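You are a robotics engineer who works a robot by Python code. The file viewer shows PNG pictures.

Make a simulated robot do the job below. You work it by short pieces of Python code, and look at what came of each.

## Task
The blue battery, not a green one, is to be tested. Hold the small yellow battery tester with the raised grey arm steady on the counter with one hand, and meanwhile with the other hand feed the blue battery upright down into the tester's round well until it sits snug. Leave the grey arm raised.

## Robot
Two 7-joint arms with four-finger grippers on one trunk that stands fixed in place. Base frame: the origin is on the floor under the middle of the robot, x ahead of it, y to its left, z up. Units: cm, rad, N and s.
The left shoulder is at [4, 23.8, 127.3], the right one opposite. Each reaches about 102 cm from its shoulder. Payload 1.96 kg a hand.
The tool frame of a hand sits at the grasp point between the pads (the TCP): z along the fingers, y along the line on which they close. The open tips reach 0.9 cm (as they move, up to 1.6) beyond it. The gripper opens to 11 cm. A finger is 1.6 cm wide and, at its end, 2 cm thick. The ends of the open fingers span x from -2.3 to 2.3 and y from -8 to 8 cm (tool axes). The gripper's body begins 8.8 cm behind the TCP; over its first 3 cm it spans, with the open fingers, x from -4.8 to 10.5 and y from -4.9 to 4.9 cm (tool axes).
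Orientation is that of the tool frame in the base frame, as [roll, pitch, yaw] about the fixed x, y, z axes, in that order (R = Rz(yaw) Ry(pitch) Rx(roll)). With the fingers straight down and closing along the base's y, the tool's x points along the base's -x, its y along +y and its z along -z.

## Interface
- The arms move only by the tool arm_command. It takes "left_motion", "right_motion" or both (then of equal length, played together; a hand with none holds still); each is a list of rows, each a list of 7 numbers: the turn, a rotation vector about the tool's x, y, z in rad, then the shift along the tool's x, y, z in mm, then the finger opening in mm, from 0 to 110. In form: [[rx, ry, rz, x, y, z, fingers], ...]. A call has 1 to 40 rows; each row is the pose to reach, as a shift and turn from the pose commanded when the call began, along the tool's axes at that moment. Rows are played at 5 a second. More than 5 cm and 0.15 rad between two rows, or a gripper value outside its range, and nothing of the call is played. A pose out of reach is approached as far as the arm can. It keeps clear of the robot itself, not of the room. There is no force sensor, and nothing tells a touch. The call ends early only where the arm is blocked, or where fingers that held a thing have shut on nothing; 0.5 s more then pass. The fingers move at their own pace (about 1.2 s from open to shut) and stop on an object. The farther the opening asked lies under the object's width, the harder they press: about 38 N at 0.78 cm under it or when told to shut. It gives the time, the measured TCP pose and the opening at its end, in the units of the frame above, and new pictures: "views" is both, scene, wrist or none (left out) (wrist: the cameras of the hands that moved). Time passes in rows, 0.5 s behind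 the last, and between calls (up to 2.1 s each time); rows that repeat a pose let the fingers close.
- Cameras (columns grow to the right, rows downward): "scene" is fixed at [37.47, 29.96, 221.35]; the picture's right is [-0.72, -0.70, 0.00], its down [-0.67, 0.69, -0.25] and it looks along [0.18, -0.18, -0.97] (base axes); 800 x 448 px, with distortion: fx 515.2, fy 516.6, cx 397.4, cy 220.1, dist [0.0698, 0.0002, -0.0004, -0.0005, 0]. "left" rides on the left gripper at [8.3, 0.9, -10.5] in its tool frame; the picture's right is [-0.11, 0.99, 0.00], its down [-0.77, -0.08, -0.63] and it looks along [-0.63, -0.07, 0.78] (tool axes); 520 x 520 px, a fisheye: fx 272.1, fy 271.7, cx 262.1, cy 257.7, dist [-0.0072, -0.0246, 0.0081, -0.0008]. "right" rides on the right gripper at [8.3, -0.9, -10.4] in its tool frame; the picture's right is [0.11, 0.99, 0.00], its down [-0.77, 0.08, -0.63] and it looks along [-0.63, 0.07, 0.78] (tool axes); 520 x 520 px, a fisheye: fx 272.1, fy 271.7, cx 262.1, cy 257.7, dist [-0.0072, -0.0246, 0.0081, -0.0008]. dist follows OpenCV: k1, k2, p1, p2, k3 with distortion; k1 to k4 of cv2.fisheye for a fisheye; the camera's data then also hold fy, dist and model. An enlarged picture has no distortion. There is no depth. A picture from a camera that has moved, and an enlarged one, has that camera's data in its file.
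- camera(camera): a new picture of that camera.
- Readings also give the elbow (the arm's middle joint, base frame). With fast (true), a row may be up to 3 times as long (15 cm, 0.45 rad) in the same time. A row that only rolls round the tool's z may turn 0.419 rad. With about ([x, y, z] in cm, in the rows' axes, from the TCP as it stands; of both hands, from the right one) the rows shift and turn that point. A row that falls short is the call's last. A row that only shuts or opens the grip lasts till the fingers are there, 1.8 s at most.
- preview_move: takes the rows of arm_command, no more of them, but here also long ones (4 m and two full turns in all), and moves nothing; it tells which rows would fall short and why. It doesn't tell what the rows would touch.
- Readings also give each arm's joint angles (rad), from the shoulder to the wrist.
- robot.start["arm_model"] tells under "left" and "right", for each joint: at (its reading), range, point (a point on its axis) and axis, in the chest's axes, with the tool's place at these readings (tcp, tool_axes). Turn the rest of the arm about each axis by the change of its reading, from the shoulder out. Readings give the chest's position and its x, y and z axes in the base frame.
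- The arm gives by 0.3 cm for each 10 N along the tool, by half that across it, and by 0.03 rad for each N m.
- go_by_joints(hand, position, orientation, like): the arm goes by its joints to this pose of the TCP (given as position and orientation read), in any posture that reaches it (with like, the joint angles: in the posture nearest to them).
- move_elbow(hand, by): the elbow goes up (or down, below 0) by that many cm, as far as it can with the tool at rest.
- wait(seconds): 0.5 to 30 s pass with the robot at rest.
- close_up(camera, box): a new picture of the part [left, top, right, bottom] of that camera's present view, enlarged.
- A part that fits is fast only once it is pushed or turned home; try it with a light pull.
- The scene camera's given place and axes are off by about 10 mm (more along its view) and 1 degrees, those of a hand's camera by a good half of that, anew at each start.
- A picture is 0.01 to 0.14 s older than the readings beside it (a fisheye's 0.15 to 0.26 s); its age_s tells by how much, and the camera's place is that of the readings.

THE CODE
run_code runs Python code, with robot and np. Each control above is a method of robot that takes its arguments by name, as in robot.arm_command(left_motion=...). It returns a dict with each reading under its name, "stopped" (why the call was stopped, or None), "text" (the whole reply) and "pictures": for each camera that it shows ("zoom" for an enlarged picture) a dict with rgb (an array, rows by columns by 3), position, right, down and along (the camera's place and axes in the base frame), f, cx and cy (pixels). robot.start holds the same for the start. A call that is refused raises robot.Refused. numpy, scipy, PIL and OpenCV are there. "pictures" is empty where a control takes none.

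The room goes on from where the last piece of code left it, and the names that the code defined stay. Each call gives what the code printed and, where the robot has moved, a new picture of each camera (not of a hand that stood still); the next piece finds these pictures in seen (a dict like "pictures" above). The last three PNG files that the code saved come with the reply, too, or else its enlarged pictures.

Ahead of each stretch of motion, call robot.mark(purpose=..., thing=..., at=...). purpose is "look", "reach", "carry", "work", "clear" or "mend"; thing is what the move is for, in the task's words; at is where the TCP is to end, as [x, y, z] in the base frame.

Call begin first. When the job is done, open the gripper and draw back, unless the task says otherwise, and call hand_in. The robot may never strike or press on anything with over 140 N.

Request:
begin()

```text
The code runs in /workdir/runs/start0.
time_s: 0.0
left_position: [49.72, 17.45, 114.66]
left_orientation: [-3.139, 0.0, -3.141]
left_finger_gap: 11.0
left_joint angles: [1.826, 0.709, -1.621, 2.046, -1.972, 1.93, -2.431]
left_elbow: [38.5, 49.89, 136.05]
right_position: [48.67, -20.34, 117.04]
right_orientation: [3.14, -0.002, 3.138]
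right_finger_gap: 10.99
right_joint angles: [1.768, 0.773, -1.468, 2.07, -2.054, 2.117, -2.545]
right_elbow: [37.19, -52.34, 134.31]
chest position: [0.03, 0.01, 127.32]
chest axes: [[1.0, 0.0, 0.0], [0.0, 1.0, 0.0], [0.0, 0.0, 1.0]]
at 0 s; pictures: scene, right, left
```

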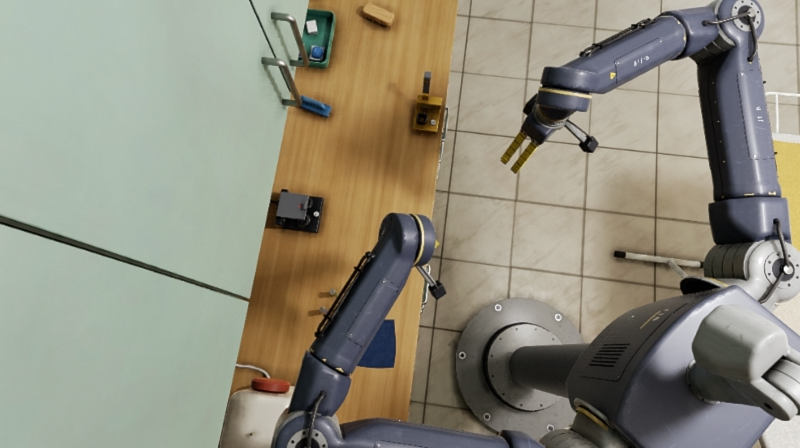

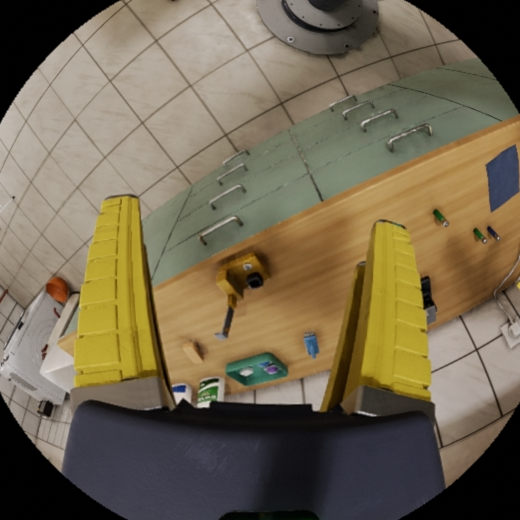

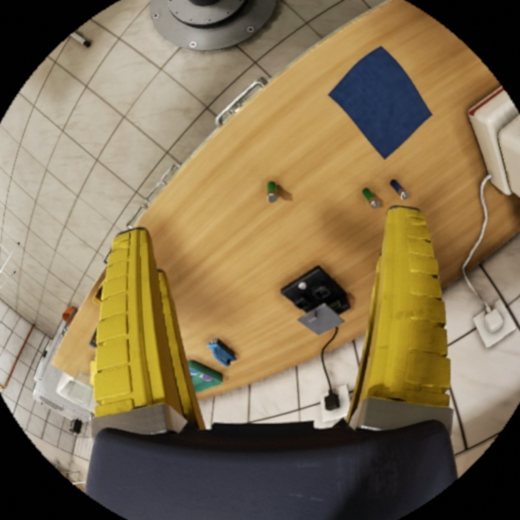

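```python
import json, cv2
from PIL import Image
print({k:(v if k not in('pictures','text') else None) for k,v in robot.start.items()})
for k,p in robot.start['pictures'].items():
    print(k,{a:b for a,b in p.items() if a!='rgb'})
z1=robot.close_up(camera='scene',box=[390,55,480,145])
z2=robot.close_up(camera='right',box=[190,240,300,350])
z3=robot.close_up(camera='left',box=[335,150,425,240])
for z in (z1,z2,z3):
    print(z['text']); print({a:b for a,b in z['pictures']['zoom'].items() if a!='rgb'}, z['pictures']['zoom']['rgb'].shape)
```

```text
{'stopped': None, 'text': None, 'time_s': 0.0, 'left_position': [49.72, 17.45, 114.66], 'left_orientation': [-3.139, 0.0, -3.141], 'left_finger_gap': 11.0, 'left_joint angles': [1.826, 0.709, -1.621, 2.046, -1.972, 1.93, -2.431], 'left_elbow': [38.5, 49.89, 136.05], 'right_position': [48.67, -20.34, 117.04], 'right_orientation': [3.14, -0.002, 3.138], 'right_finger_gap': 10.99, 'right_joint angles': [1.768, 0.773, -1.468, 2.07, -2.054, 2.117, -2.545], 'right_elbow': [37.19, -52.34, 134.31], 'chest position': [0.03, 0.01, 127.32], 'chest axes': [[1.0, 0.0, 0.0], [0.0, 1.0, 0.0], [0.0, 0.0, 1.0]], 'pictures': None, 'arm_model': {'left': {'at': [1.82509, 0.70825, -1.62141, 2.04605, -1.9717, 1.93033, -2.43037], 'range': [[-1.15192, 2.96706], [-0.40143, 2.56563], [-2.56563, 2.56563], [0.03491, 2.51327], [-2.86234, 2.86234], [-2.86234, 2.86234], [-3.00197, 3.00197]], 'point': [[4.0, 16.11, 0.0], [4.0, 23.83, 0.0], [13.76, 32.47, 2.54], [38.65, 50.11, 8.83], [44.36, 40.19, 9.72], [49.83, 17.49, 10.06], [49.82, 17.48, 4.56]], 'axis': [[0.0, -1.0, 0.0], [-0.2515, 0.0, 0.9679], [-0.7351, -0.6506, -0.191], [0.2194, 0.0384, -0.9749], [-0.2342, 0.9721, -0.0144], [0.5639, 0.6578, 0.4994], [0.0004, 0.0009, 1.0]], 'slides': [False, False, False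, False, False, False, False], 'tcp': [49.82, 17.47, -12.72], 'tool_axes': [[-1.0, -0.0023, 0.0004], [-0.0023, 1.0, -0.0009], [-0.0004, -0.0009, -1.0]]}, 'right': {'at': [1.76837, 0.77388, -1.46835, 2.07014, -2.05495, 2.11691, -2.54469], 'range': [[-1.15192, 2.96706], [-0.40143, 2.56563], [-2.56563, 2.56563], [0.03491, 2.51327], [-2.86234, 2.86234], [-2.86234, 2.86234], [-3.00197, 3.00197]], 'point': [[4.0, -16.11, 0.0], [4.0, -23.83, 0.0], [13.31, -33.11, 1.86], [37.22, -52.41, 6.99], [43.0, -42.77, 9.32], [48.73, -20.36, 12.61], [48.72, -20.35, 7.11]], 'axis': [[0.0, -1.0, 0.0], [0.1963, 0.0, -0.9805], [0.7013, -0.699, 0.1404], [-0.2653, -0.0731, 0.9614], [0.2451, 0.9592, 0.1406], [-0.4851, 0.7184, -0.4985], [-0.001, 0.0017, -1.0]], 'slides': [False, False, False, False, False, False, False], 'tcp': [48.7, -20.33, -10.18], 'tool_axes': [[-1.0, 0.0029, 0.001], [0.0029, 1.0, 0.0017], [-0.001, 0.0017, -1.0]]}}}
scene {'position': array([ 37.47,  29.96, 221.35]), 'right': array([-0.7174, -0.6967,  0.    ]), 'down': array([-0.6742,  0.6942, -0.2521]), 'along': array([ 0.1756, -0.1808, -0.9677]), 'f': 515.2, 'cx': 397.4, 'cy': 220.1, 'fy': 516.6, 'dist': array([ 0.0698,  0.0002, -0.0004, -0.0005,  0.    ]), 'model': 'radial', 'age_s': 0.099}
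right {'position': array([ 40.32, -21.19, 127.7 ]), 'right': array([-0.1031,  0.9946,  0.0038]), 'down': array([0.7736, 0.0778, 0.6289]), 'along': array([ 0.6253,  0.0679, -0.7774]), 'f': 272.1, 'cx': 262.1, 'cy': 257.7, 'fy': 271.7, 'dist': array([-0.0072, -0.0246,  0.0081, -0.0008]), 'model': 'fisheye', 'age_s': 0.249}
left {'position': array([ 41.57,  18.45, 124.95]), 'right': array([ 0.1031,  0.9947, -0.003 ]), 'down': array([ 0.7738, -0.0783,  0.6286]), 'along': array([ 0.625 , -0.0671, -0.7777]), 'f': 272.1, 'cx': 262.1, 'cy': 257.7, 'fy': 271.7, 'dist': array([-0.0072, -0.0246,  0.0081, -0.0008]), 'model': 'fisheye', 'age_s': 0.181}
5.05 times; it has an f, cx and cy of its own
{'position': array([ 37.47,  29.96, 221.35]), 'right': array([-0.7174, -0.6967,  0.    ]), 'down': array([-0.6742,  0.6942, -0.2521]), 'along': array([ 0.1756, -0.1808, -0.9677]), 'f': 2600.2, 'cx': 210.6, 'cy': 824.9, 'age_s': 0.099} (448, 800, 3)
4.44 times; it has an f, cx and cy of its own
{'position': array([ 40.32, -21.19, 127.7 ]), 'right': array([-0.1031,  0.9946,  0.0038]), 'down': array([0.7736, 0.0778, 0.6289]), 'along': array([ 0.6253,  0.0679, -0.7774]), 'f': 1208.3, 'cx': 342.5, 'cy': 80.5, 'age_s': 0.249} (520, 520, 3)
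4.13 times; it has an f, cx and cy of its own
{'position': array([ 41.57,  18.45, 124.95]), 'right': array([ 0.1031,  0.9947, -0.003 ]), 'down': array([ 0.7738, -0.0783,  0.6286]), 'along': array([ 0.625 , -0.0671, -0.7777]), 'f': 1123.1, 'cx': -309.5, 'cy': 571.8, 'age_s': 0.181} (520, 520, 3)
at 0 s; pictures: 002_zoom.png, 003_zoom.png, 004_zoom.png
```

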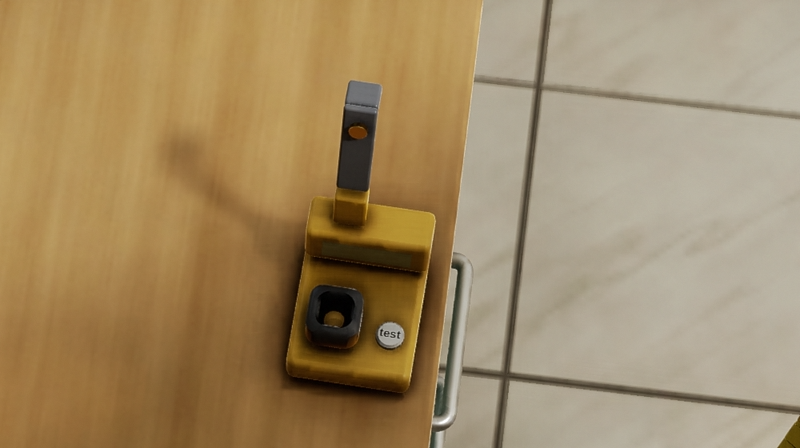

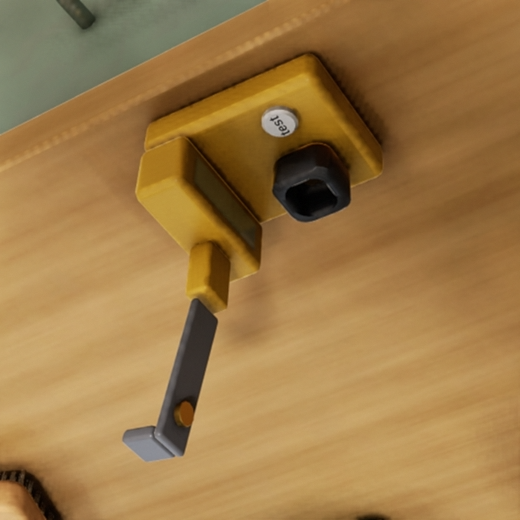

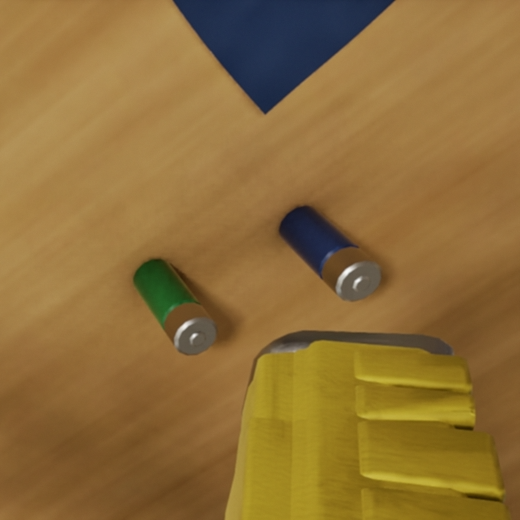

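```python
z4=robot.close_up(camera='scene',box=[290,265,365,340])
z5=robot.close_up(camera='right',box=[425,185,510,270])
z6=robot.close_up(camera='left',box=[230,150,320,240])
for z in (z4,z5,z6):
    print(z['text']); print({a:b for a,b in z['pictures']['zoom'].items() if a!='rgb'}, z['pictures']['zoom']['rgb'].shape)
```

```text
6.01 times; it has an f, cx and cy of its own
{'position': array([ 37.47,  29.96, 221.35]), 'right': array([-0.7174, -0.6967,  0.    ]), 'down': array([-0.6742,  0.6942, -0.2521]), 'along': array([ 0.1756, -0.1808, -0.9677]), 'f': 3097.1, 'cx': 818.5, 'cy': -268.1, 'age_s': 0.099} (448, 800, 3)
2.67 times; it has an f, cx and cy of its own
{'position': array([ 40.32, -21.19, 127.7 ]), 'right': array([-0.1031,  0.9946,  0.0038]), 'down': array([0.7736, 0.0778, 0.6289]), 'along': array([ 0.6253,  0.0679, -0.7774]), 'f': 725.3, 'cx': -499.0, 'cy': 385.1, 'age_s': 0.249} (520, 520, 3)
5.28 times; it has an f, cx and cy of its own
{'position': array([ 41.57,  18.45, 124.95]), 'right': array([ 0.1031,  0.9947, -0.003 ]), 'down': array([ 0.7738, -0.0783,  0.6286]), 'along': array([ 0.625 , -0.0671, -0.7777]), 'f': 1437.9, 'cx': 185.2, 'cy': 613.7, 'age_s': 0.181} (520, 520, 3)
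at 0 s; pictures: 005_zoom.png, 006_zoom.png, 007_zoom.png
```

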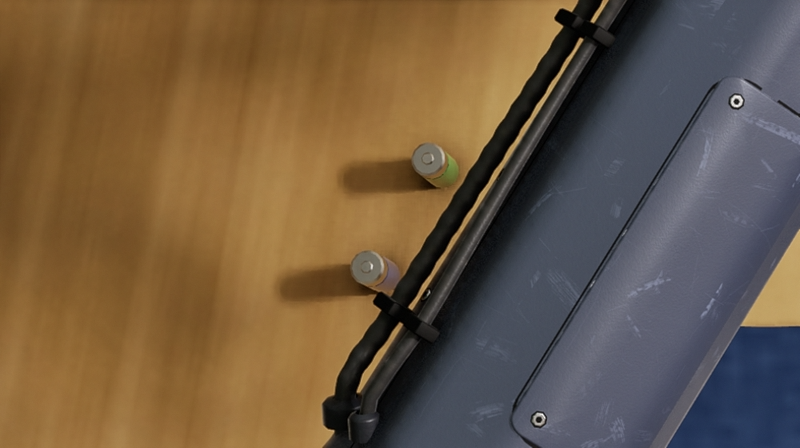

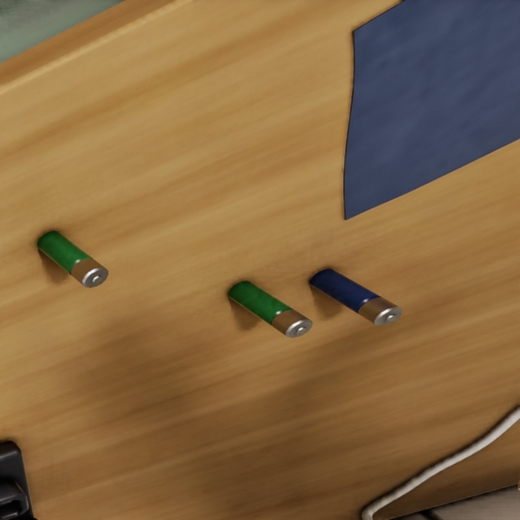

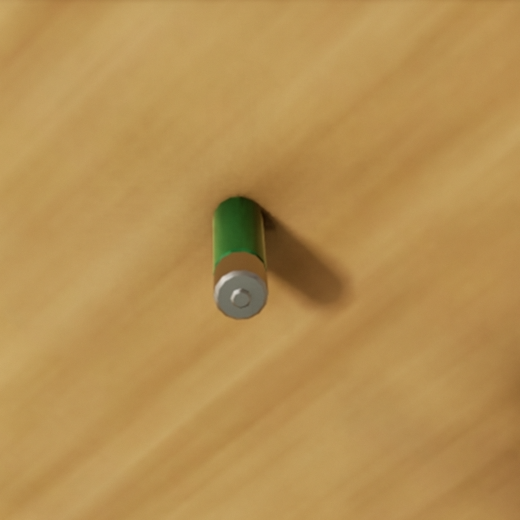

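```python
from scipy.spatial.transform import Rotation as Rot
np.set_printoptions(precision=3,suppress=True)
def P(z): return z['pictures']['zoom']
def ray(p,u,v):
    m=p.get('model')
    fy=p.get('fy',p['f'])
    K=np.array([[p['f'],0,p['cx']],[0,fy,p['cy']],[0,0,1.]])
    pt=np.array([[[u,v]]],float)
    if m=='fisheye': x,y=cv2.fisheye.undistortPoints(pt,K,np.array(p['dist'],float))[0,0]
    elif m=='radial': x,y=cv2.undistortPoints(pt,K,np.array(p['dist'],float))[0,0]
    else: x,y=(u-p['cx'])/p['f'],(v-p['cy'])/fy
    d=x*np.array(p['right'])+y*np.array(p['down'])+np.array(p['along'])
    return np.array(p['position'],float),d/np.linalg.norm(d)
def tri(*rs):
    A=np.zeros((3,3));b=np.zeros(3)
    for o,d in rs:
        M=np.eye(3)-np.outer(d,d);A+=M;b+=M@o
    X=np.linalg.solve(A,b)
    return X,np.array([np.linalg.norm(np.cross(X-o,d)) for o,d in rs])
def onz(r,z):
    o,d=r; return o+d*(z-o[2])/d[2]
def proj(p,X):
    X=np.atleast_2d(np.array(X,float))-p['position']
    c=np.stack([X@p['right'],X@p['down'],X@p['along']],1)
    m=p.get('model');fy=p.get('fy',p['f'])
    K=np.array([[p['f'],0,p['cx']],[0,fy,p['cy']],[0,0,1.]])
    if m=='fisheye': return cv2.fisheye.projectPoints(c[None],np.zeros(3),np.zeros(3),K,np.array(p['dist'],float))[0][0]
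    if m=='radial': return cv2.projectPoints(c,np.zeros(3),np.zeros(3),K,np.array(p['dist'],float))[0][:,0]
    return np.stack([p['f']*c[:,0]/c[:,2]+p['cx'],fy*c[:,1]/c[:,2]+p['cy']],1)
print('blue top',tri(ray(P(z3),361,283),ray(P(z4),367,267),ray(P(z5),390,316)))
print('blue top LR',tri(ray(P(z3),361,283),ray(P(z5),390,316)))
print('green top',tri(ray(P(z3),197,338),ray(P(z4),428,158),ray(P(z5),301,329)))
print('green top LR',tri(ray(P(z3),197,338),ray(P(z5),301,329)))
print('green2 top',tri(ray(P(z6),240,298),ray(P(z5),96,278)))
print('cloth corner',tri(ray(P(z3),266,114),ray(P(z5),345,220)))
print('test',tri(ray(P(z1),390,333),ray(P(z2),279,124)))
print('well top',tri(ray(P(z1),334,310),ray(P(z2),312,197)))
print('arm contact',tri(ray(P(z1),357,132),ray(P(z2),185,415)))
```

```text
blue top (array([58.731, 36.05 , 91.477]), array([1.614, 0.892, 0.965]))
blue top LR (array([60.681, 39.937, 87.947]), array([0.053, 0.053]))
green top (array([60.185, 31.298, 91.417]), array([1.668, 1.037, 0.865]))
green top LR (array([62.076, 34.476, 88.257]), array([0.067, 0.067]))
green2 top (array([59.563, 17.976, 88.815]), array([0.106, 0.106]))
cloth corner (array([56.31 , 37.672, 83.024]), array([0.062, 0.062]))
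test (array([ 73.146, -20.698,  90.648]), array([0.565, 0.565]))
well top (array([ 75.913, -19.08 ,  91.907]), array([0.559, 0.559]))
arm contact (array([ 79.372, -23.618, 100.55 ]), array([0.722, 0.722]))
at 0 s; pictures: none, as the robot has not moved
```

```python
def cu(cam,box):
    z=robot.close_up(camera=cam,box=box); p=P(z); print(cam,box,z['text'].split(';')[0],p['f'],p['cx'],p['cy']); return p
a1=cu('left',[165,315,255,405])
a2=cu('right',[215,305,335,405])
a3=cu('scene',[270,0,410,130])
```

```text
left [165, 315, 255, 405] 4.49 times 1222.1 533.2 -262.3
right [215, 305, 335, 405] 3.79 times 1030.8 201.8 -152.7
scene [270, 0, 410, 130] 3.52 times 1811.0 600.3 761.7
at 0 s; pictures: 008_zoom.png, 009_zoom.png, 010_zoom.png
```

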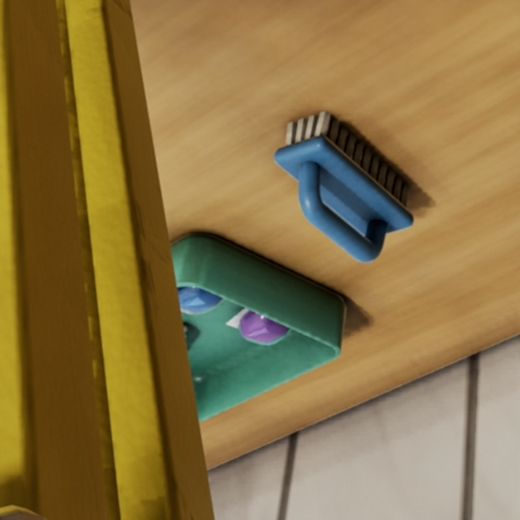

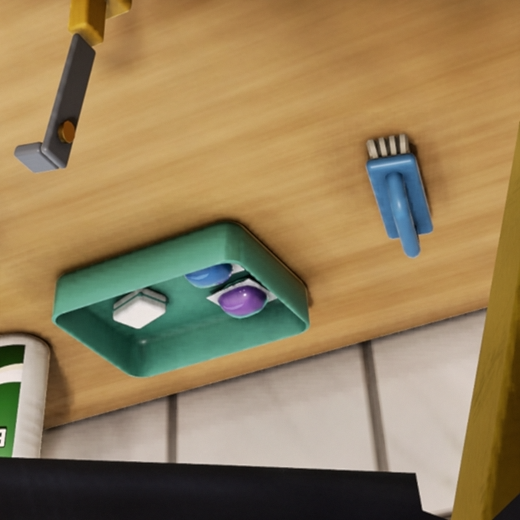

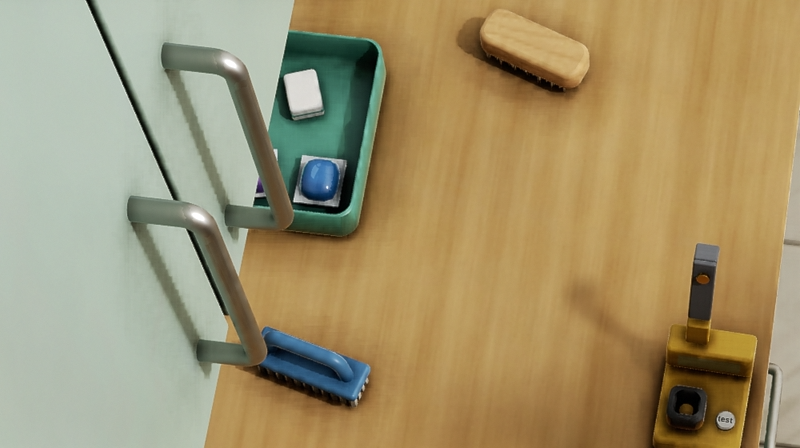

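```python
a4=cu('left',[270,255,360,345])
a5=cu('scene',[260,172,340,250])
a6=cu('scene',[480,90,620,190])
```

```text
left [270, 255, 360, 345] 5.27 times 1434.0 -42.2 16.2
scene [260, 172, 340, 250] 5.77 times 2971.3 959.2 276.1
scene [480, 90, 620, 190] 4.51 times 2324.7 -281.4 581.5
at 0 s; pictures: 011_zoom.png, 012_zoom.png, 013_zoom.png
```

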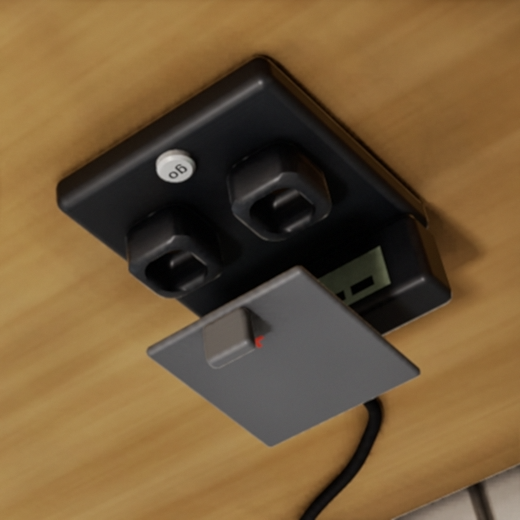

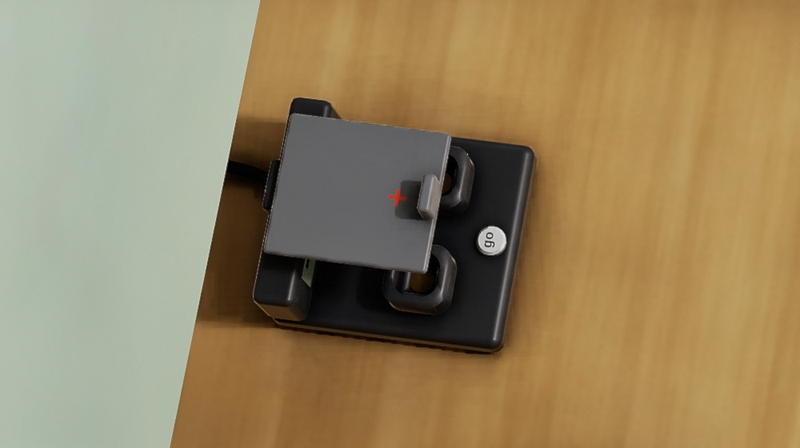

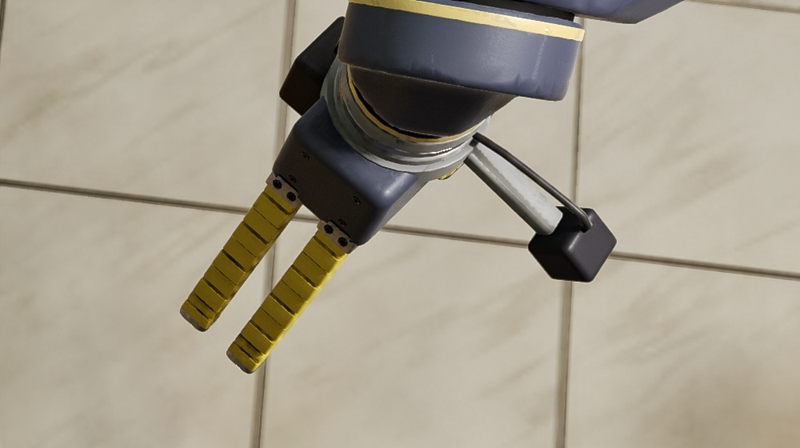

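```python
b1=cu('left',[70,205,230,365])
b2=cu('left',[320,185,480,345])
b3=cu('right',[300,200,460,360])
```

```text
left [70, 205, 230, 365] 2.34 times 636.6 595.5 170.2
left [320, 185, 480, 345] 2.12 times 577.3 -125.1 236.2
right [300, 200, 460, 360] 2.30 times 624.6 -87.9 186.9
at 0 s; pictures: 014_zoom.png, 015_zoom.png, 016_zoom.png
```

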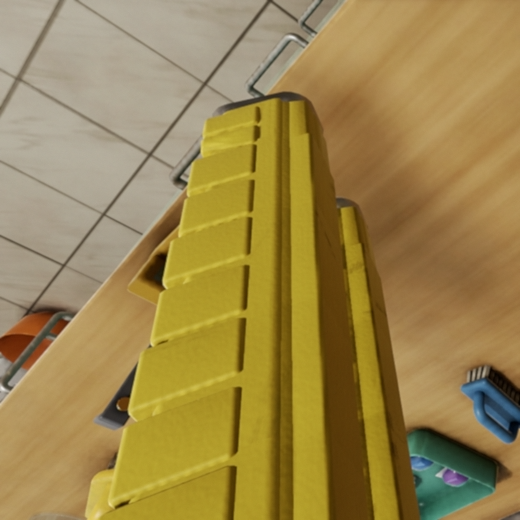

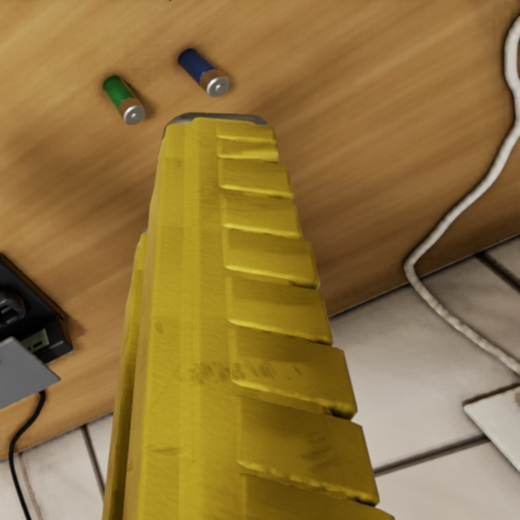

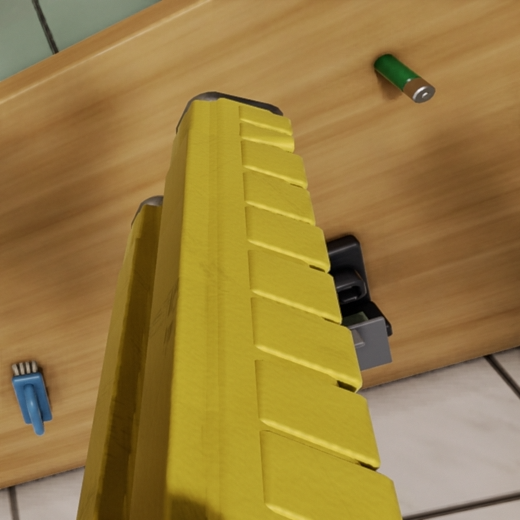

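```python
for k in ('scene','left','right'):
    im=Image.fromarray(robot.start['pictures'][k]['rgb']); im.resize((im.width*2,im.height*2),Image.LANCZOS).save(f'big_{k}.png')
```

```text
at 0 s; pictures: big_scene.png, big_left.png, big_right.png
```

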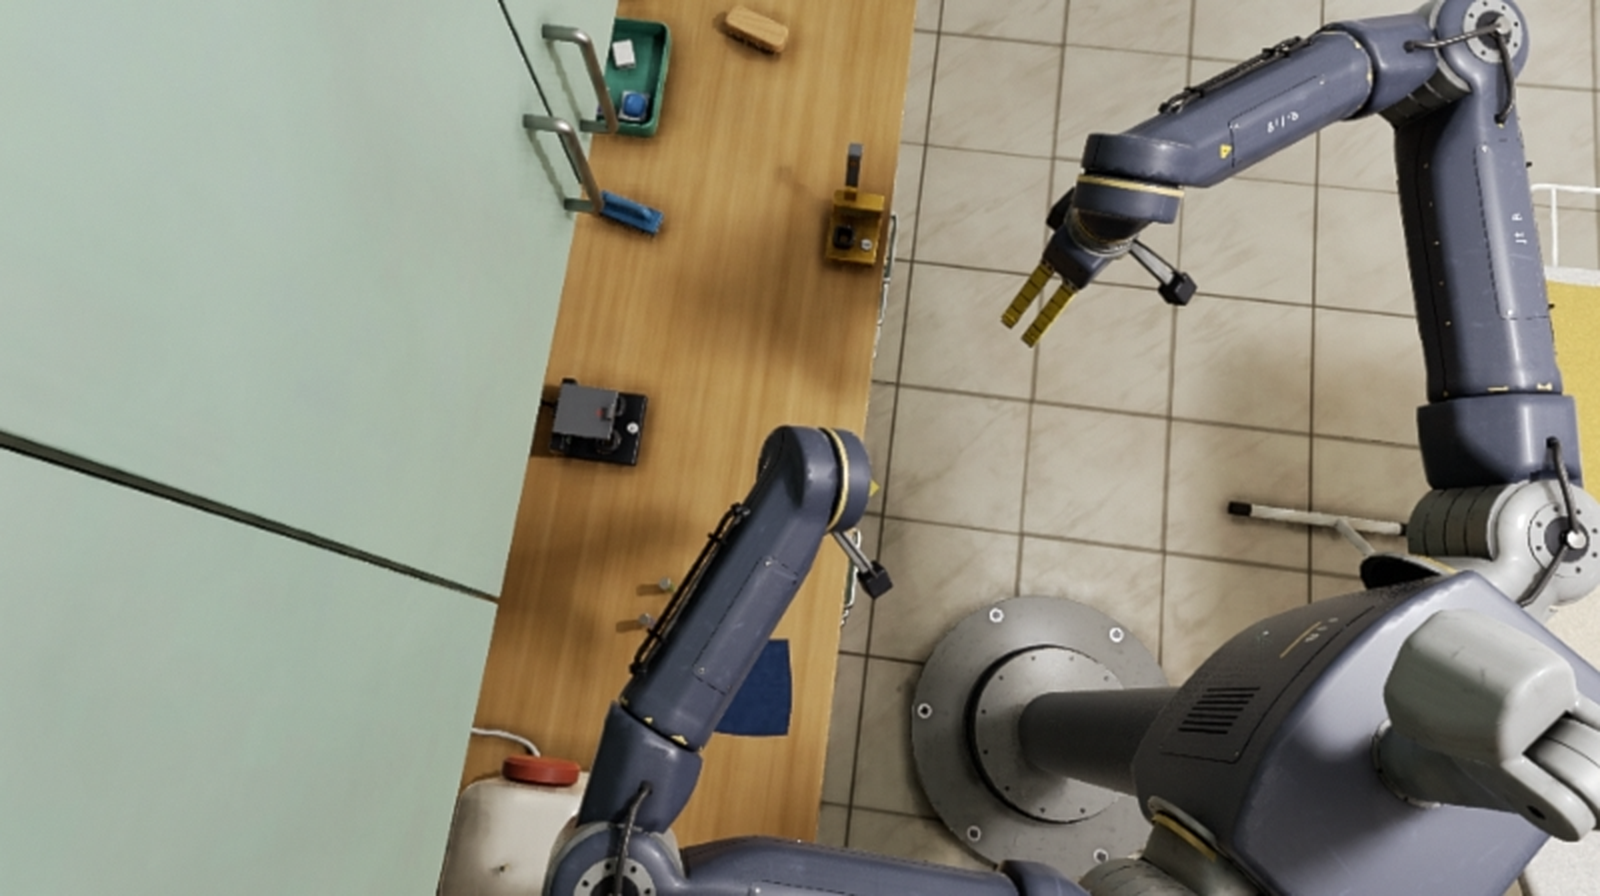

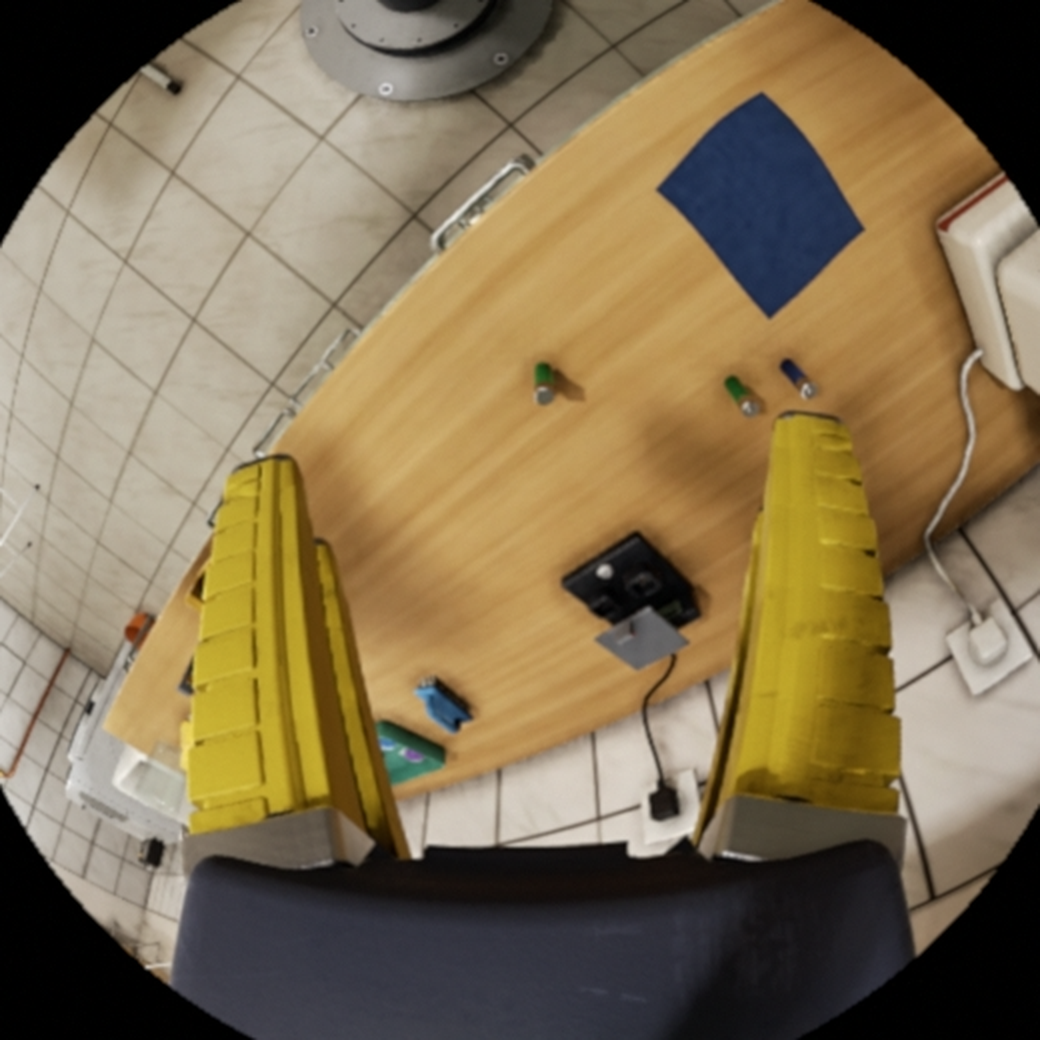

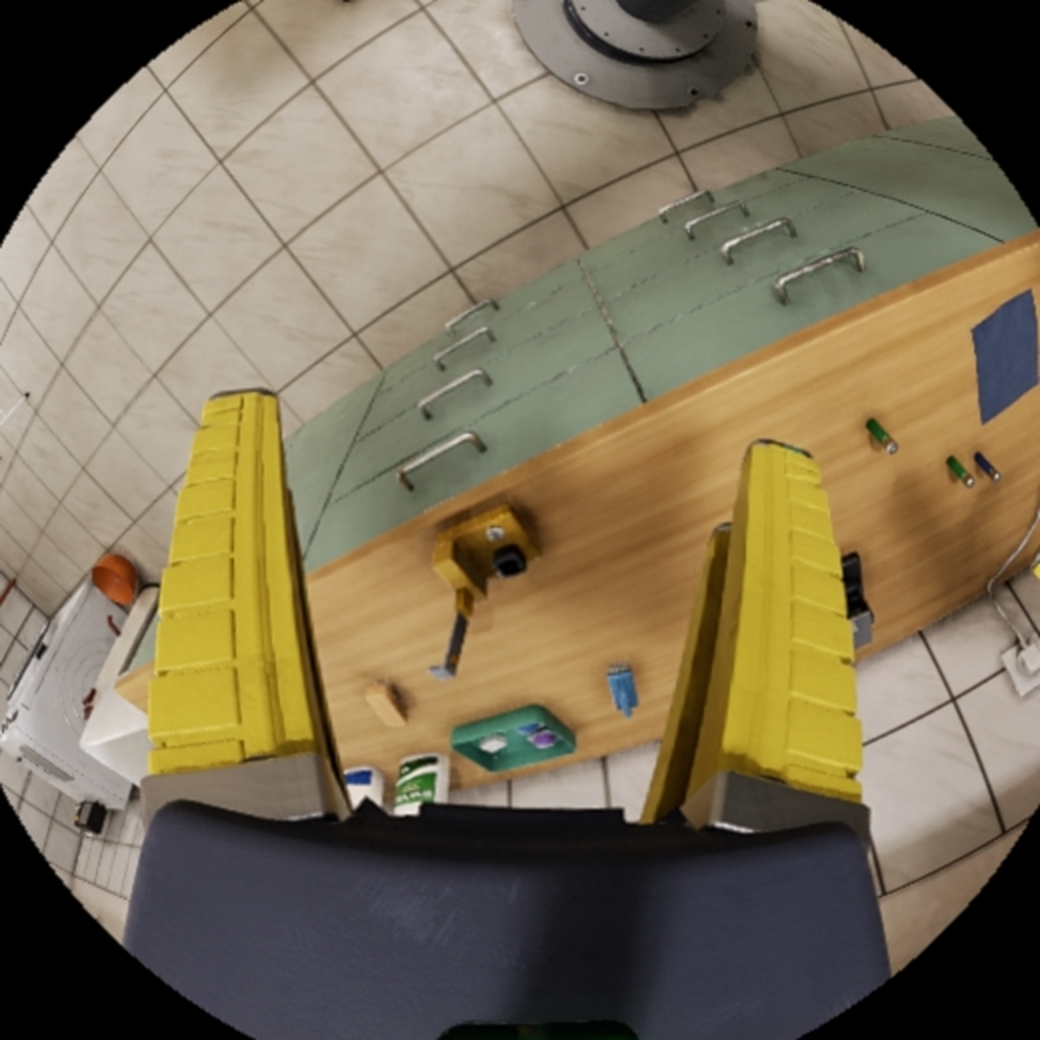

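```python
c1=cu('scene',[430,240,600,440])
c2=cu('left',[110,0,270,130])
c3=cu('right',[230,0,390,130])
```

```text
scene [430, 240, 600, 440] 2.27 times 1171.4 135.2 -44.8
left [110, 0, 270, 130] 0.87 times 237.5 509.2 509.2
right [230, 0, 390, 130] 1.57 times 426.8 115.9 738.4
at 0 s; pictures: 017_zoom.png, 018_zoom.png, 019_zoom.png
```

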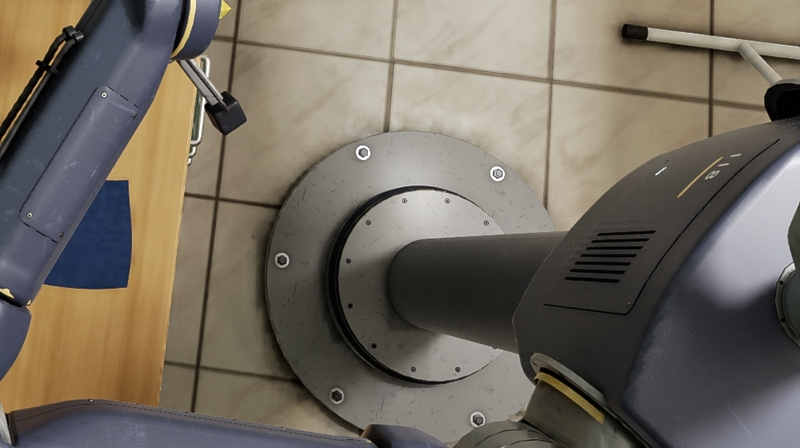

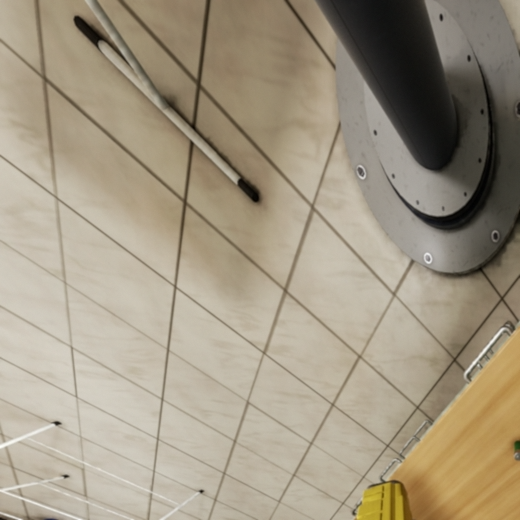

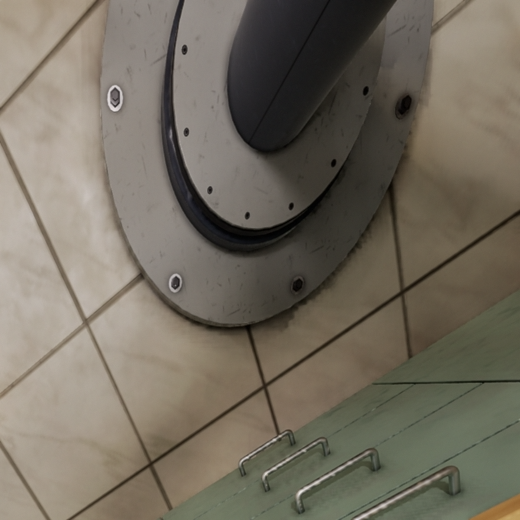

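```python
c4=cu('scene',[340,300,420,380])
c5=cu('left',[320,35,445,170])
c6=cu('right',[460,130,520,220])
```

```text
scene [340, 300, 420, 380] 5.67 times 2922.6 498.1 -450.8
left [320, 35, 445, 170] 1.65 times 448.7 -66.4 672.7
right [460, 130, 520, 220] 2.34 times 637.7 -581.7 588.5
at 0 s; pictures: 020_zoom.png, 021_zoom.png, 022_zoom.png
```

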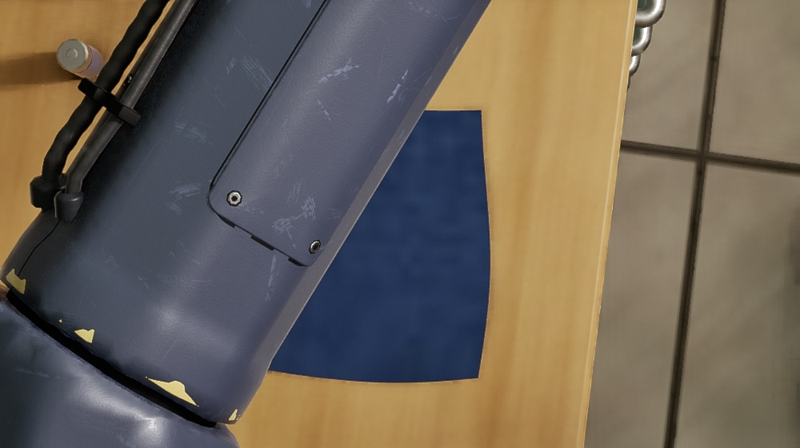

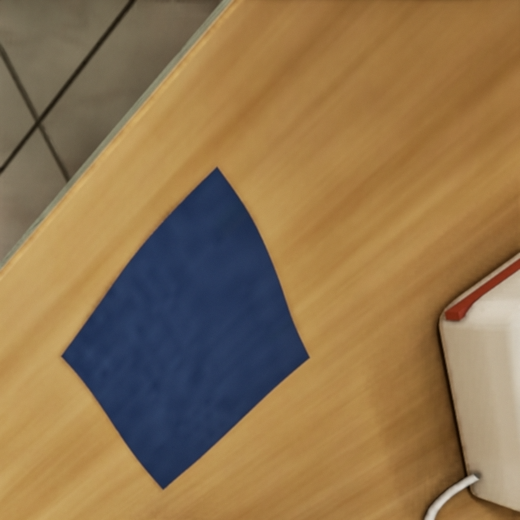

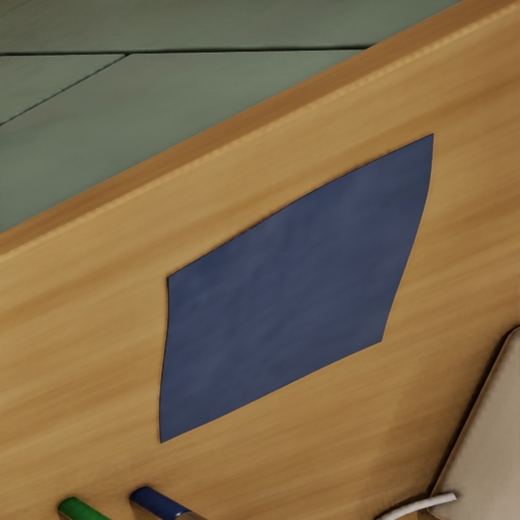

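```python
from scipy.optimize import least_squares
Z1,Z2,Z3,Z4,Z5,Z6=[P(z) for z in (z1,z2,z3,z4,z5,z6)]
obs=[] # name, cam, pic, u, v, sigma px
def add(name,cam,p,u,v,s=1.5): obs.append((name,cam,p,u,v,s))
S,L,R_='scene','left','right'
add('blue',L,Z3,361,283);add('blue',S,Z4,367,267);add('blue',R_,Z5,390,316)
add('g1',L,Z3,197,338);add('g1',S,Z4,428,158);add('g1',R_,Z5,301,329)
add('g2',L,Z6,240,298);add('g2',R_,Z5,96,278)
add('cA',L,Z3,266,114);add('cA',R_,Z5,345,220);add('cA',L,c5,164,489);add('cA',R_,c6,161,443)
add('cB',L,c5,61,356);add('cB',R_,c6,168,277);add('cB',S,c4,481,110)
add('cC',L,c5,217,167);add('cC',R_,c6,433,134);add('cC',S,c4,479,378)
add('cD',L,c5,310,357);add('cD',R_,c6,382,341)
add('test',S,Z1,390,333);add('test',R_,Z2,279,124)
add('contact',S,Z1,357,132,2.5);add('contact',R_,Z2,186,415,2.5)
add('go',S,a5,491,240);add('go',L,a4,175,168)
add('b1',S,c1,498,174);add('b1',L,c2,361,172,1);add('b1',R_,c3,115,98)
add('b2',S,c1,363,153);add('b2',L,c2,428,258,1);add('b2',R_,c3,176,283)
add('b3',S,c1,282,260);add('b3',L,c2,495,236,1);add('b3',R_,c3,298,284)
add('b4',S,c1,337,395);add('b4',R_,c3,404,104)
add('t1',S,c1,391,61);add('t1',L,c2,394,294,1);add('t1',R_,c3,86,322)
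add('t2',S,c1,551,81);add('t2',L,c2,312,207,1)
add('t3',S,c1,235,40);add('t3',L,c2,455,360,1);add('t3',R_,c3,151,463)
add('t4',S,c1,217,198);add('t4',L,c2,502,298,1);add('t4',R_,c3,265,386)
add('t5',S,c1,198,367);add('t5',R_,c3,402,292);add('t5',L,c5,38,122)
add('t6',S,c1,711,101);add('t6',L,c2,199,86,1)
add('white',S,a3,303,91,3);add('white',R_,a2,139,312,3)
add('pod',S,a3,320,178,4);add('pod',R_,a2,209,277,5);add('pod',L,a1,196,303,6)
def camR(p): return np.stack([p['right'],p['down'],p['along']],1)
def corr(p,x):
    q=dict(p);R0=camR(p);R1=R0@Rot.from_rotvec(x[:3]).as_matrix()
    q['right'],q['down'],q['along']=R1[:,0],R1[:,1],R1[:,2];q['position']=p['position']+R0@x[3:6];return q
cams=[S,L,R_]
def BA(extra=None,verbose=True):
    names=sorted({o[0] for o in obs})
    X0=[]
    for n in names:
        rs=[ray(o[2],o[3],o[4]) for o in obs if o[0]==n]
        X0.append(tri(*rs)[0] if len(rs)>1 else onz(rs[0],86))
    x0=np.r_[np.zeros(18),np.ravel(X0)]
    def res(x,split=False):
        C={c:x[6*i:6*i+6] for i,c in enumerate(cams)}
        X={n:x[18+3*i:21+3*i] for i,n in enumerate(names)}
        r=[]
        for n,c,p,u,v,s in obs: r+=list((proj(corr(p,C[c]),X[n])[0]-[u,v])/s)
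        if split: return C,X,np.array(r).reshape(-1,2)
        r+=list(C[S]/[.012,.012,.012,.8,.8,1.5])
        for c in (L,R_): r+=list(C[c]/[.007,.007,.007,.4,.4,.6])
        for n in names:
            if n[0]=='t' and n[1:].isdigit(): r.append(X[n][2]/.1)
        r+=list((X['b1'][:2]+X['b4'][:2])/.2)
        r+=[(X[n][2]-X['cA'][2])/.1 for n in('cB','cC','cD')]
        r+=[(X[n][2]-X['blue'][2])/.03 for n in('g1','g2')]
        if extra: r+=list(extra(C,X))
        return np.array(r)
    s=least_squares(res,x0,loss='soft_l1')
    C,X,r=res(s.x,True)
    if verbose:
        for c in cams: print(c,np.round(C[c],4))
        for n in names: print(n,X[n],[ (o[1][0],np.round(rr,1).tolist()) for o,rr in zip(obs,r) if o[0]==n])
    return C,X
C,X=BA()
```

```text
scene [-0.005 -0.011 -0.005 -0.81   0.239  0.173]
left [-0.002 -0.012  0.002 -0.458 -0.094  0.051]
right [-0.003  0.009 -0.001  0.041  0.125 -0.16 ]
b1 [  2.342 -24.246   4.659] [('s', [-0.2, -0.2]), ('l', [0.2, 0.1]), ('r', [-0.1, -0.3])]
b2 [22.284 -9.828  4.951] [('s', [-0.2, -0.1]), ('l', [0.1, 0.1]), ('r', [-0.0, -0.2])]
b3 [19.872 14.357  5.279] [('s', [0.2, -0.0]), ('l', [0.2, -0.2]), ('r', [-0.0, 0.3])]
b4 [-2.345 24.26   5.24 ] [('s', [0.4, 0.0]), ('r', [0.1, 0.2])]
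blue [59.363 37.381 90.57 ] [('l', [-0.0, -0.1]), ('s', [0.2, 0.1]), ('r', [0.1, 0.6])]
cA [55.305 35.394 85.765] [('l', [-0.1, 0.1]), ('r', [0.5, -0.2]), ('l', [-0.3, 0.6]), ('r', [0.1, 0.1])]
cB [45.04  26.274 85.792] [('l', [-0.0, 0.1]), ('r', [-0.2, -0.2]), ('s', [-0.1, 0.1])]
cC [36.879 34.692 85.773] [('l', [-0.1, -0.4]), ('r', [-0.0, -0.3]), ('s', [-0.6, -0.3])]
cD [47.063 43.784 85.776] [('l', [0.1, 0.0]), ('r', [-0.1, -0.1])]
contact [ 81.225 -22.539  99.072] [('s', [0.1, -0.3]), ('r', [0.2, -0.1])]
g1 [60.815 32.479 90.571] [('l', [0.0, 0.1]), ('s', [0.2, 0.4]), ('r', [-0.3, 0.2])]
g2 [58.684 17.108 90.571] [('l', [0.0, -0.1]), ('r', [-0.1, 0.2])]
go [79.49  21.298 87.466] [('s', [0.1, -0.1]), ('l', [0.1, -0.0])]
pod [114.249 -11.936  87.928] [('s', [-0.1, -0.1]), ('r', [0.2, -0.1]), ('l', [-0.1, -0.1])]
t1 [ 29.504 -27.444   0.   ] [('s', [0.5, 0.2]), ('l', [0.1, 0.3]), ('r', [0.1, 0.2])]
t2 [  5.566 -45.756   0.002] [('s', [0.2, -0.1]), ('l', [0.3, -0.0])]
t3 [53.494 -9.45   0.   ] [('s', [-0.1, 0.4]), ('l', [-0.4, -0.3]), ('r', [-0.2, 0.6])]
t4 [35.486 14.372  0.002] [('s', [0.0, 0.4]), ('l', [-0.1, 0.5]), ('r', [-0.1, -0.1])]
t5 [17.578 38.107 -0.002] [('s', [-0.1, -0.1]), ('r', [0.2, -0.1]), ('l', [-0.1, 0.1])]
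t6 [-18.073 -63.782  -0.004] [('s', [-0.4, -0.2]), ('l', [-0.1, -0.2])]
test [ 75.259 -19.665  88.046] [('s', [-0.0, 0.0]), ('r', [-0.0, 0.0])]
white [121.7   -16.811  87.158] [('s', [-0.0, 0.0]), ('r', [-0.0, 0.0])]
at 0 s; pictures: none, as the robot has not moved
```

```python
d1=cu('scene',[405,88,452,140])
d2=cu('right',[208,243,278,313])
d3=cu('scene',[405,66,452,112])
```

```text
scene [405, 88, 452, 140] 8.72 times 4492.0 129.3 1142.9
right [208, 243, 278, 313] 7.13 times 1939.8 400.7 109.9
scene [405, 66, 452, 112] 9.89 times 5093.6 93.5 1509.5
at 0 s; pictures: 023_zoom.png, 024_zoom.png, 025_zoom.png
```

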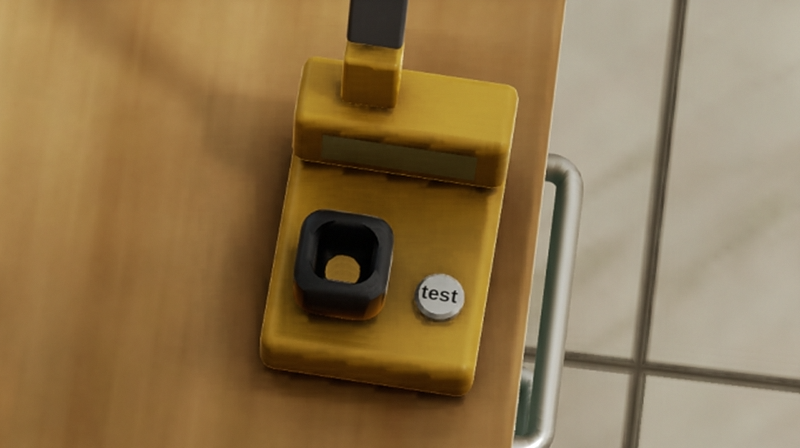

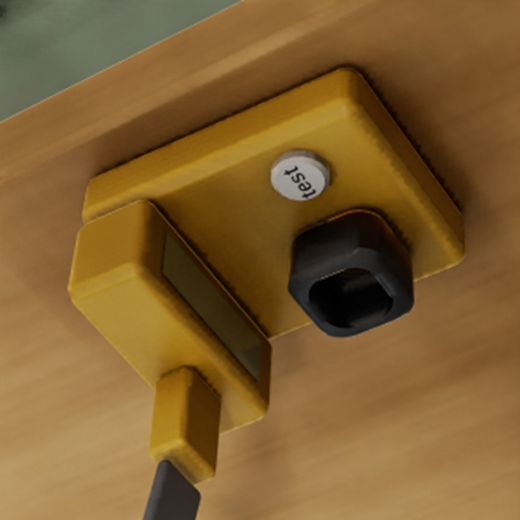

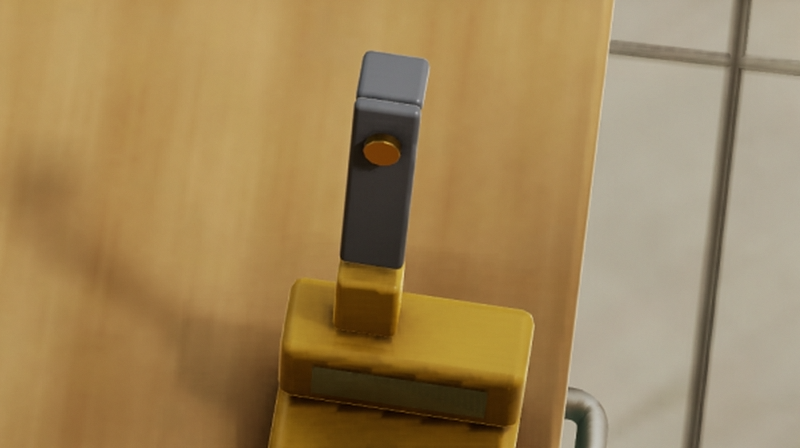

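```python
def rc(cam,p,u,v): return ray(corr(p,C[cam]),u,v)
T={}
for n,(ps,a),(pr,b) in [
 ('well_top',(d1,(343,251)),(d2,(351,298))),
 ('base_fr_top',(d1,(472,374)),(d2,(353,103))),
 ('base_fl_top',(d1,(262,344)),(d2,(464,257))),
 ('disp_fr_top',(d1,(510,150)),(d2,(138,262))),
 ('disp_br_top',(d1,(517,88)),(d2,(69,294))),
 ('disp_fl_top',(d1,(296,119)),(d2,(267,413))),
 ('screen_tr',(d1,(477,157)),(d2,(162,272))),
 ('screen_tl',(d1,(322,136)),(d2,(257,383))),
 ('screen_br',(d1,(474,181)),(d2,(167,232))),
 ('arm_bot_r',(d3,(402,268)),(Z2,(196,298))),
 ('arm_top_r',(d3,(419,108)),(Z2,(156,430))),
 ('arm_top_l',(d3,(356,99)),(Z2,(184,456))),
 ('tab_r',(d3,(429,60)),(Z2,(123,436))),
 ('test',(d1,(440,294)),(d2,(300,178))),
 ]:
    T[n],e=tri(rc(S,ps,*a),rc(R_,pr,*b)); print(n,T[n],e)
u=T['screen_tl']-T['screen_tr'];print('width dir',np.degrees(np.arctan2(u[1],u[0])))
u=T['base_fl_top']-T['base_fr_top'];print('width dir',np.degrees(np.arctan2(u[1],u[0])),np.linalg.norm(u))
for a in [(566,0),(512,440)]: print('edge',onz(rc(S,d1,*a),85.55))
for a in [(637,0),(586,440)]: print('edge',onz(rc(S,c4,*a),85.55))
sc=robot.start['pictures']['scene'];lf=robot.start['pictures']['left'];rt=robot.start['pictures']['right']
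for a in [(200,399),(380,330),(519,232)]: print('wall',onz(rc(L,lf,*a),85.55))
for a in [(440,320),(470,498)]: print('appliance',onz(rc(L,c5,*a),85.55))
for zc in (130,140,150):
    print('cab bottom edge',zc,[onz(rc(S,sc,*a),zc) for a in [(309,0),(249,300),(220,447)]])
```

```text
well_top [ 77.98  -17.95   89.705] [0.006 0.006]
base_fr_top [ 72.623 -18.434  87.826] [0.012 0.012]
base_fl_top [ 78.312 -14.667  87.358] [0.023 0.023]
disp_fr_top [ 76.301 -23.777  90.662] [0.028 0.028]
disp_br_top [ 77.653 -25.55   90.643] [0.013 0.013]
disp_fl_top [ 82.006 -19.941  90.469] [0.036 0.036]
screen_tr [ 77.059 -23.124  90.153] [0.019 0.019]
screen_tl [ 81.14  -20.266  90.115] [0.073 0.073]
screen_br [ 77.025 -23.104  88.591] [0.038 0.038]
arm_bot_r [ 80.152 -22.6    93.987] [0.025 0.025]
arm_top_r [ 81.004 -23.669 100.037] [0.036 0.036]
arm_top_l [ 82.261 -22.551 100.31 ] [0.063 0.063]
tab_r [ 81.874 -24.977  99.8  ] [0.039 0.039]
test [ 75.206 -19.64   88.053] [0.014 0.014]
width dir 34.99961464298066
width dir 33.51025351626363 6.8395153514318805
edge [ 80.242 -31.205  85.55 ]
edge [ 70.707 -18.516  85.55 ]
edge [43.435 17.678 85.55 ]
edge [31.583 33.236 85.55 ]
wall [143.708 -19.258  85.55 ]
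wall [100.984  42.408  85.55 ]
wall [71.493 79.188 85.55 ]
appliance [45.894 51.821 85.55 ]
appliance [58.877 61.274 85.55 ]
cab bottom edge 130 [array([ 99.619,  -5.334, 130.   ]), array([ 63.21 ,  43.106, 130.   ]), array([ 48.738,  61.641, 130.   ])]
cab bottom edge 140 [array([ 92.848,  -1.384, 140.   ]), array([ 60.434,  41.74 , 140.   ]), array([ 47.551,  58.241, 140.   ])]
cab bottom edge 150 [array([ 86.077,   2.566, 150.   ]), array([ 57.659,  40.374, 150.   ]), array([ 46.363,  54.841, 150.   ])]
at 0 s; pictures: none, as the robot has not moved
```

```python
psi=np.radians(34.3);W=np.array([np.cos(psi),np.sin(psi),0]);Ld=np.array([-np.sin(psi),np.cos(psi),0]);UP=np.array([0,0,1.])
O=np.array([77.98,-17.95,0])
for n,p in T.items(): print(n,np.round([(p-O)@W,(p-O)@Ld,p[2]],2))
def toolR(yaw,th):
    yaw,th=np.radians(yaw),np.radians(th);h=np.array([np.cos(yaw),np.sin(yaw),0])
    z=np.cos(th)*h-np.sin(th)*UP;x=-(np.sin(th)*h+np.cos(th)*UP);return np.stack([x,np.cross(z,x),z],1)
def meas(r,h): return np.array(r[h+'_position'],float),Rot.from_euler('xyz',r[h+'_orientation']).as_matrix()
cmd={h:[*meas(robot.start,h),110.] for h in('left','right')}
def rows_of(h,poses):
    p0,R0,_=cmd[h]
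    return [[*map(float,Rot.from_matrix(R0.T@R).as_rotvec()),*map(float,10*R0.T@(p-p0)),float(g)] for p,R,g in poses]
RR=toolR(34.3,50);pR=O-5.95*W-5.1*Ld+88.85*UP
RL1=toolR(16,50);h1=np.array([np.cos(np.radians(16)),np.sin(np.radians(16)),0]);pL1=X['blue']+0.77*h1+0.1*UP
RL2=toolR(34.3-90,50);pL2=O-0.77*Ld+92.8*UP
print(pR,pL1,pL2)
rp=[(pR-8*RR[:,2],RR,60),(pR,RR,60),(pR,RR,24),(pR,RR,24),(pR,RR,24),(pR,RR,24),(pR,RR,24)]
lp=[(pL1-8*RL1[:,2],RL1,30),(pL1,RL1,30),(pL1+9*UP,RL1,14),(pL2+6*UP,RL2,14),(pL2,RL2,14),(pL2-.5*UP,RL2,14),(pL2,RL2,35)]
r=robot.preview_move(left_motion=rows_of('left',lp),right_motion=rows_of('right',rp));print(r)
e1=cu('scene',[200,350,330,448]);e2=cu('left',[440,60,520,260])
```

```text
well_top [ 0.  -0.  89.7]
base_fr_top [-4.7   2.62 87.83]
base_fl_top [ 2.12  2.52 87.36]
disp_fr_top [-4.67 -3.87 90.66]
disp_br_top [-4.55 -6.09 90.64]
disp_fl_top [ 2.2  -3.91 90.47]
screen_tr [-3.68 -3.76 90.15]
screen_tl [ 1.31 -3.69 90.12]
screen_br [-3.69 -3.72 88.59]
arm_bot_r [-0.83 -5.07 93.99]
arm_top_r [ -0.72  -6.43 100.04]
arm_top_l [  0.94  -6.21 100.31]
tab_r [-0.74 -8.   99.8 ]
test [-3.24  0.17 88.05]
[ 75.939 -25.516  88.85 ] [60.104 37.593 90.67 ] [ 78.414 -18.586  92.8  ]
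{'stopped': None, 'text': 'left hand would fall short: row 1, 2, 3, 4, 5, 6, 7 (row 1: joint 5 at its end (1 is at the shoulder); short by 2.3 cm and 0.07 rad; another posture of the arm reaches the last pose)', 'left hand would fall short': 'row 1, 2, 3, 4, 5, 6, 7 (row 1: joint 5 at its end (1 is at the shoulder); short by 2.3 cm and 0.07 rad; another posture of the arm reaches the last pose)', 'pictures': {}}
scene [200, 350, 330, 448] 4.65 times 2395.0 1006.5 -594.0
left [440, 60, 520, 260] 0.89 times 241.0 3.0 516.6
at 0 s; pictures: scene, 027_zoom.png, 028_zoom.png
```

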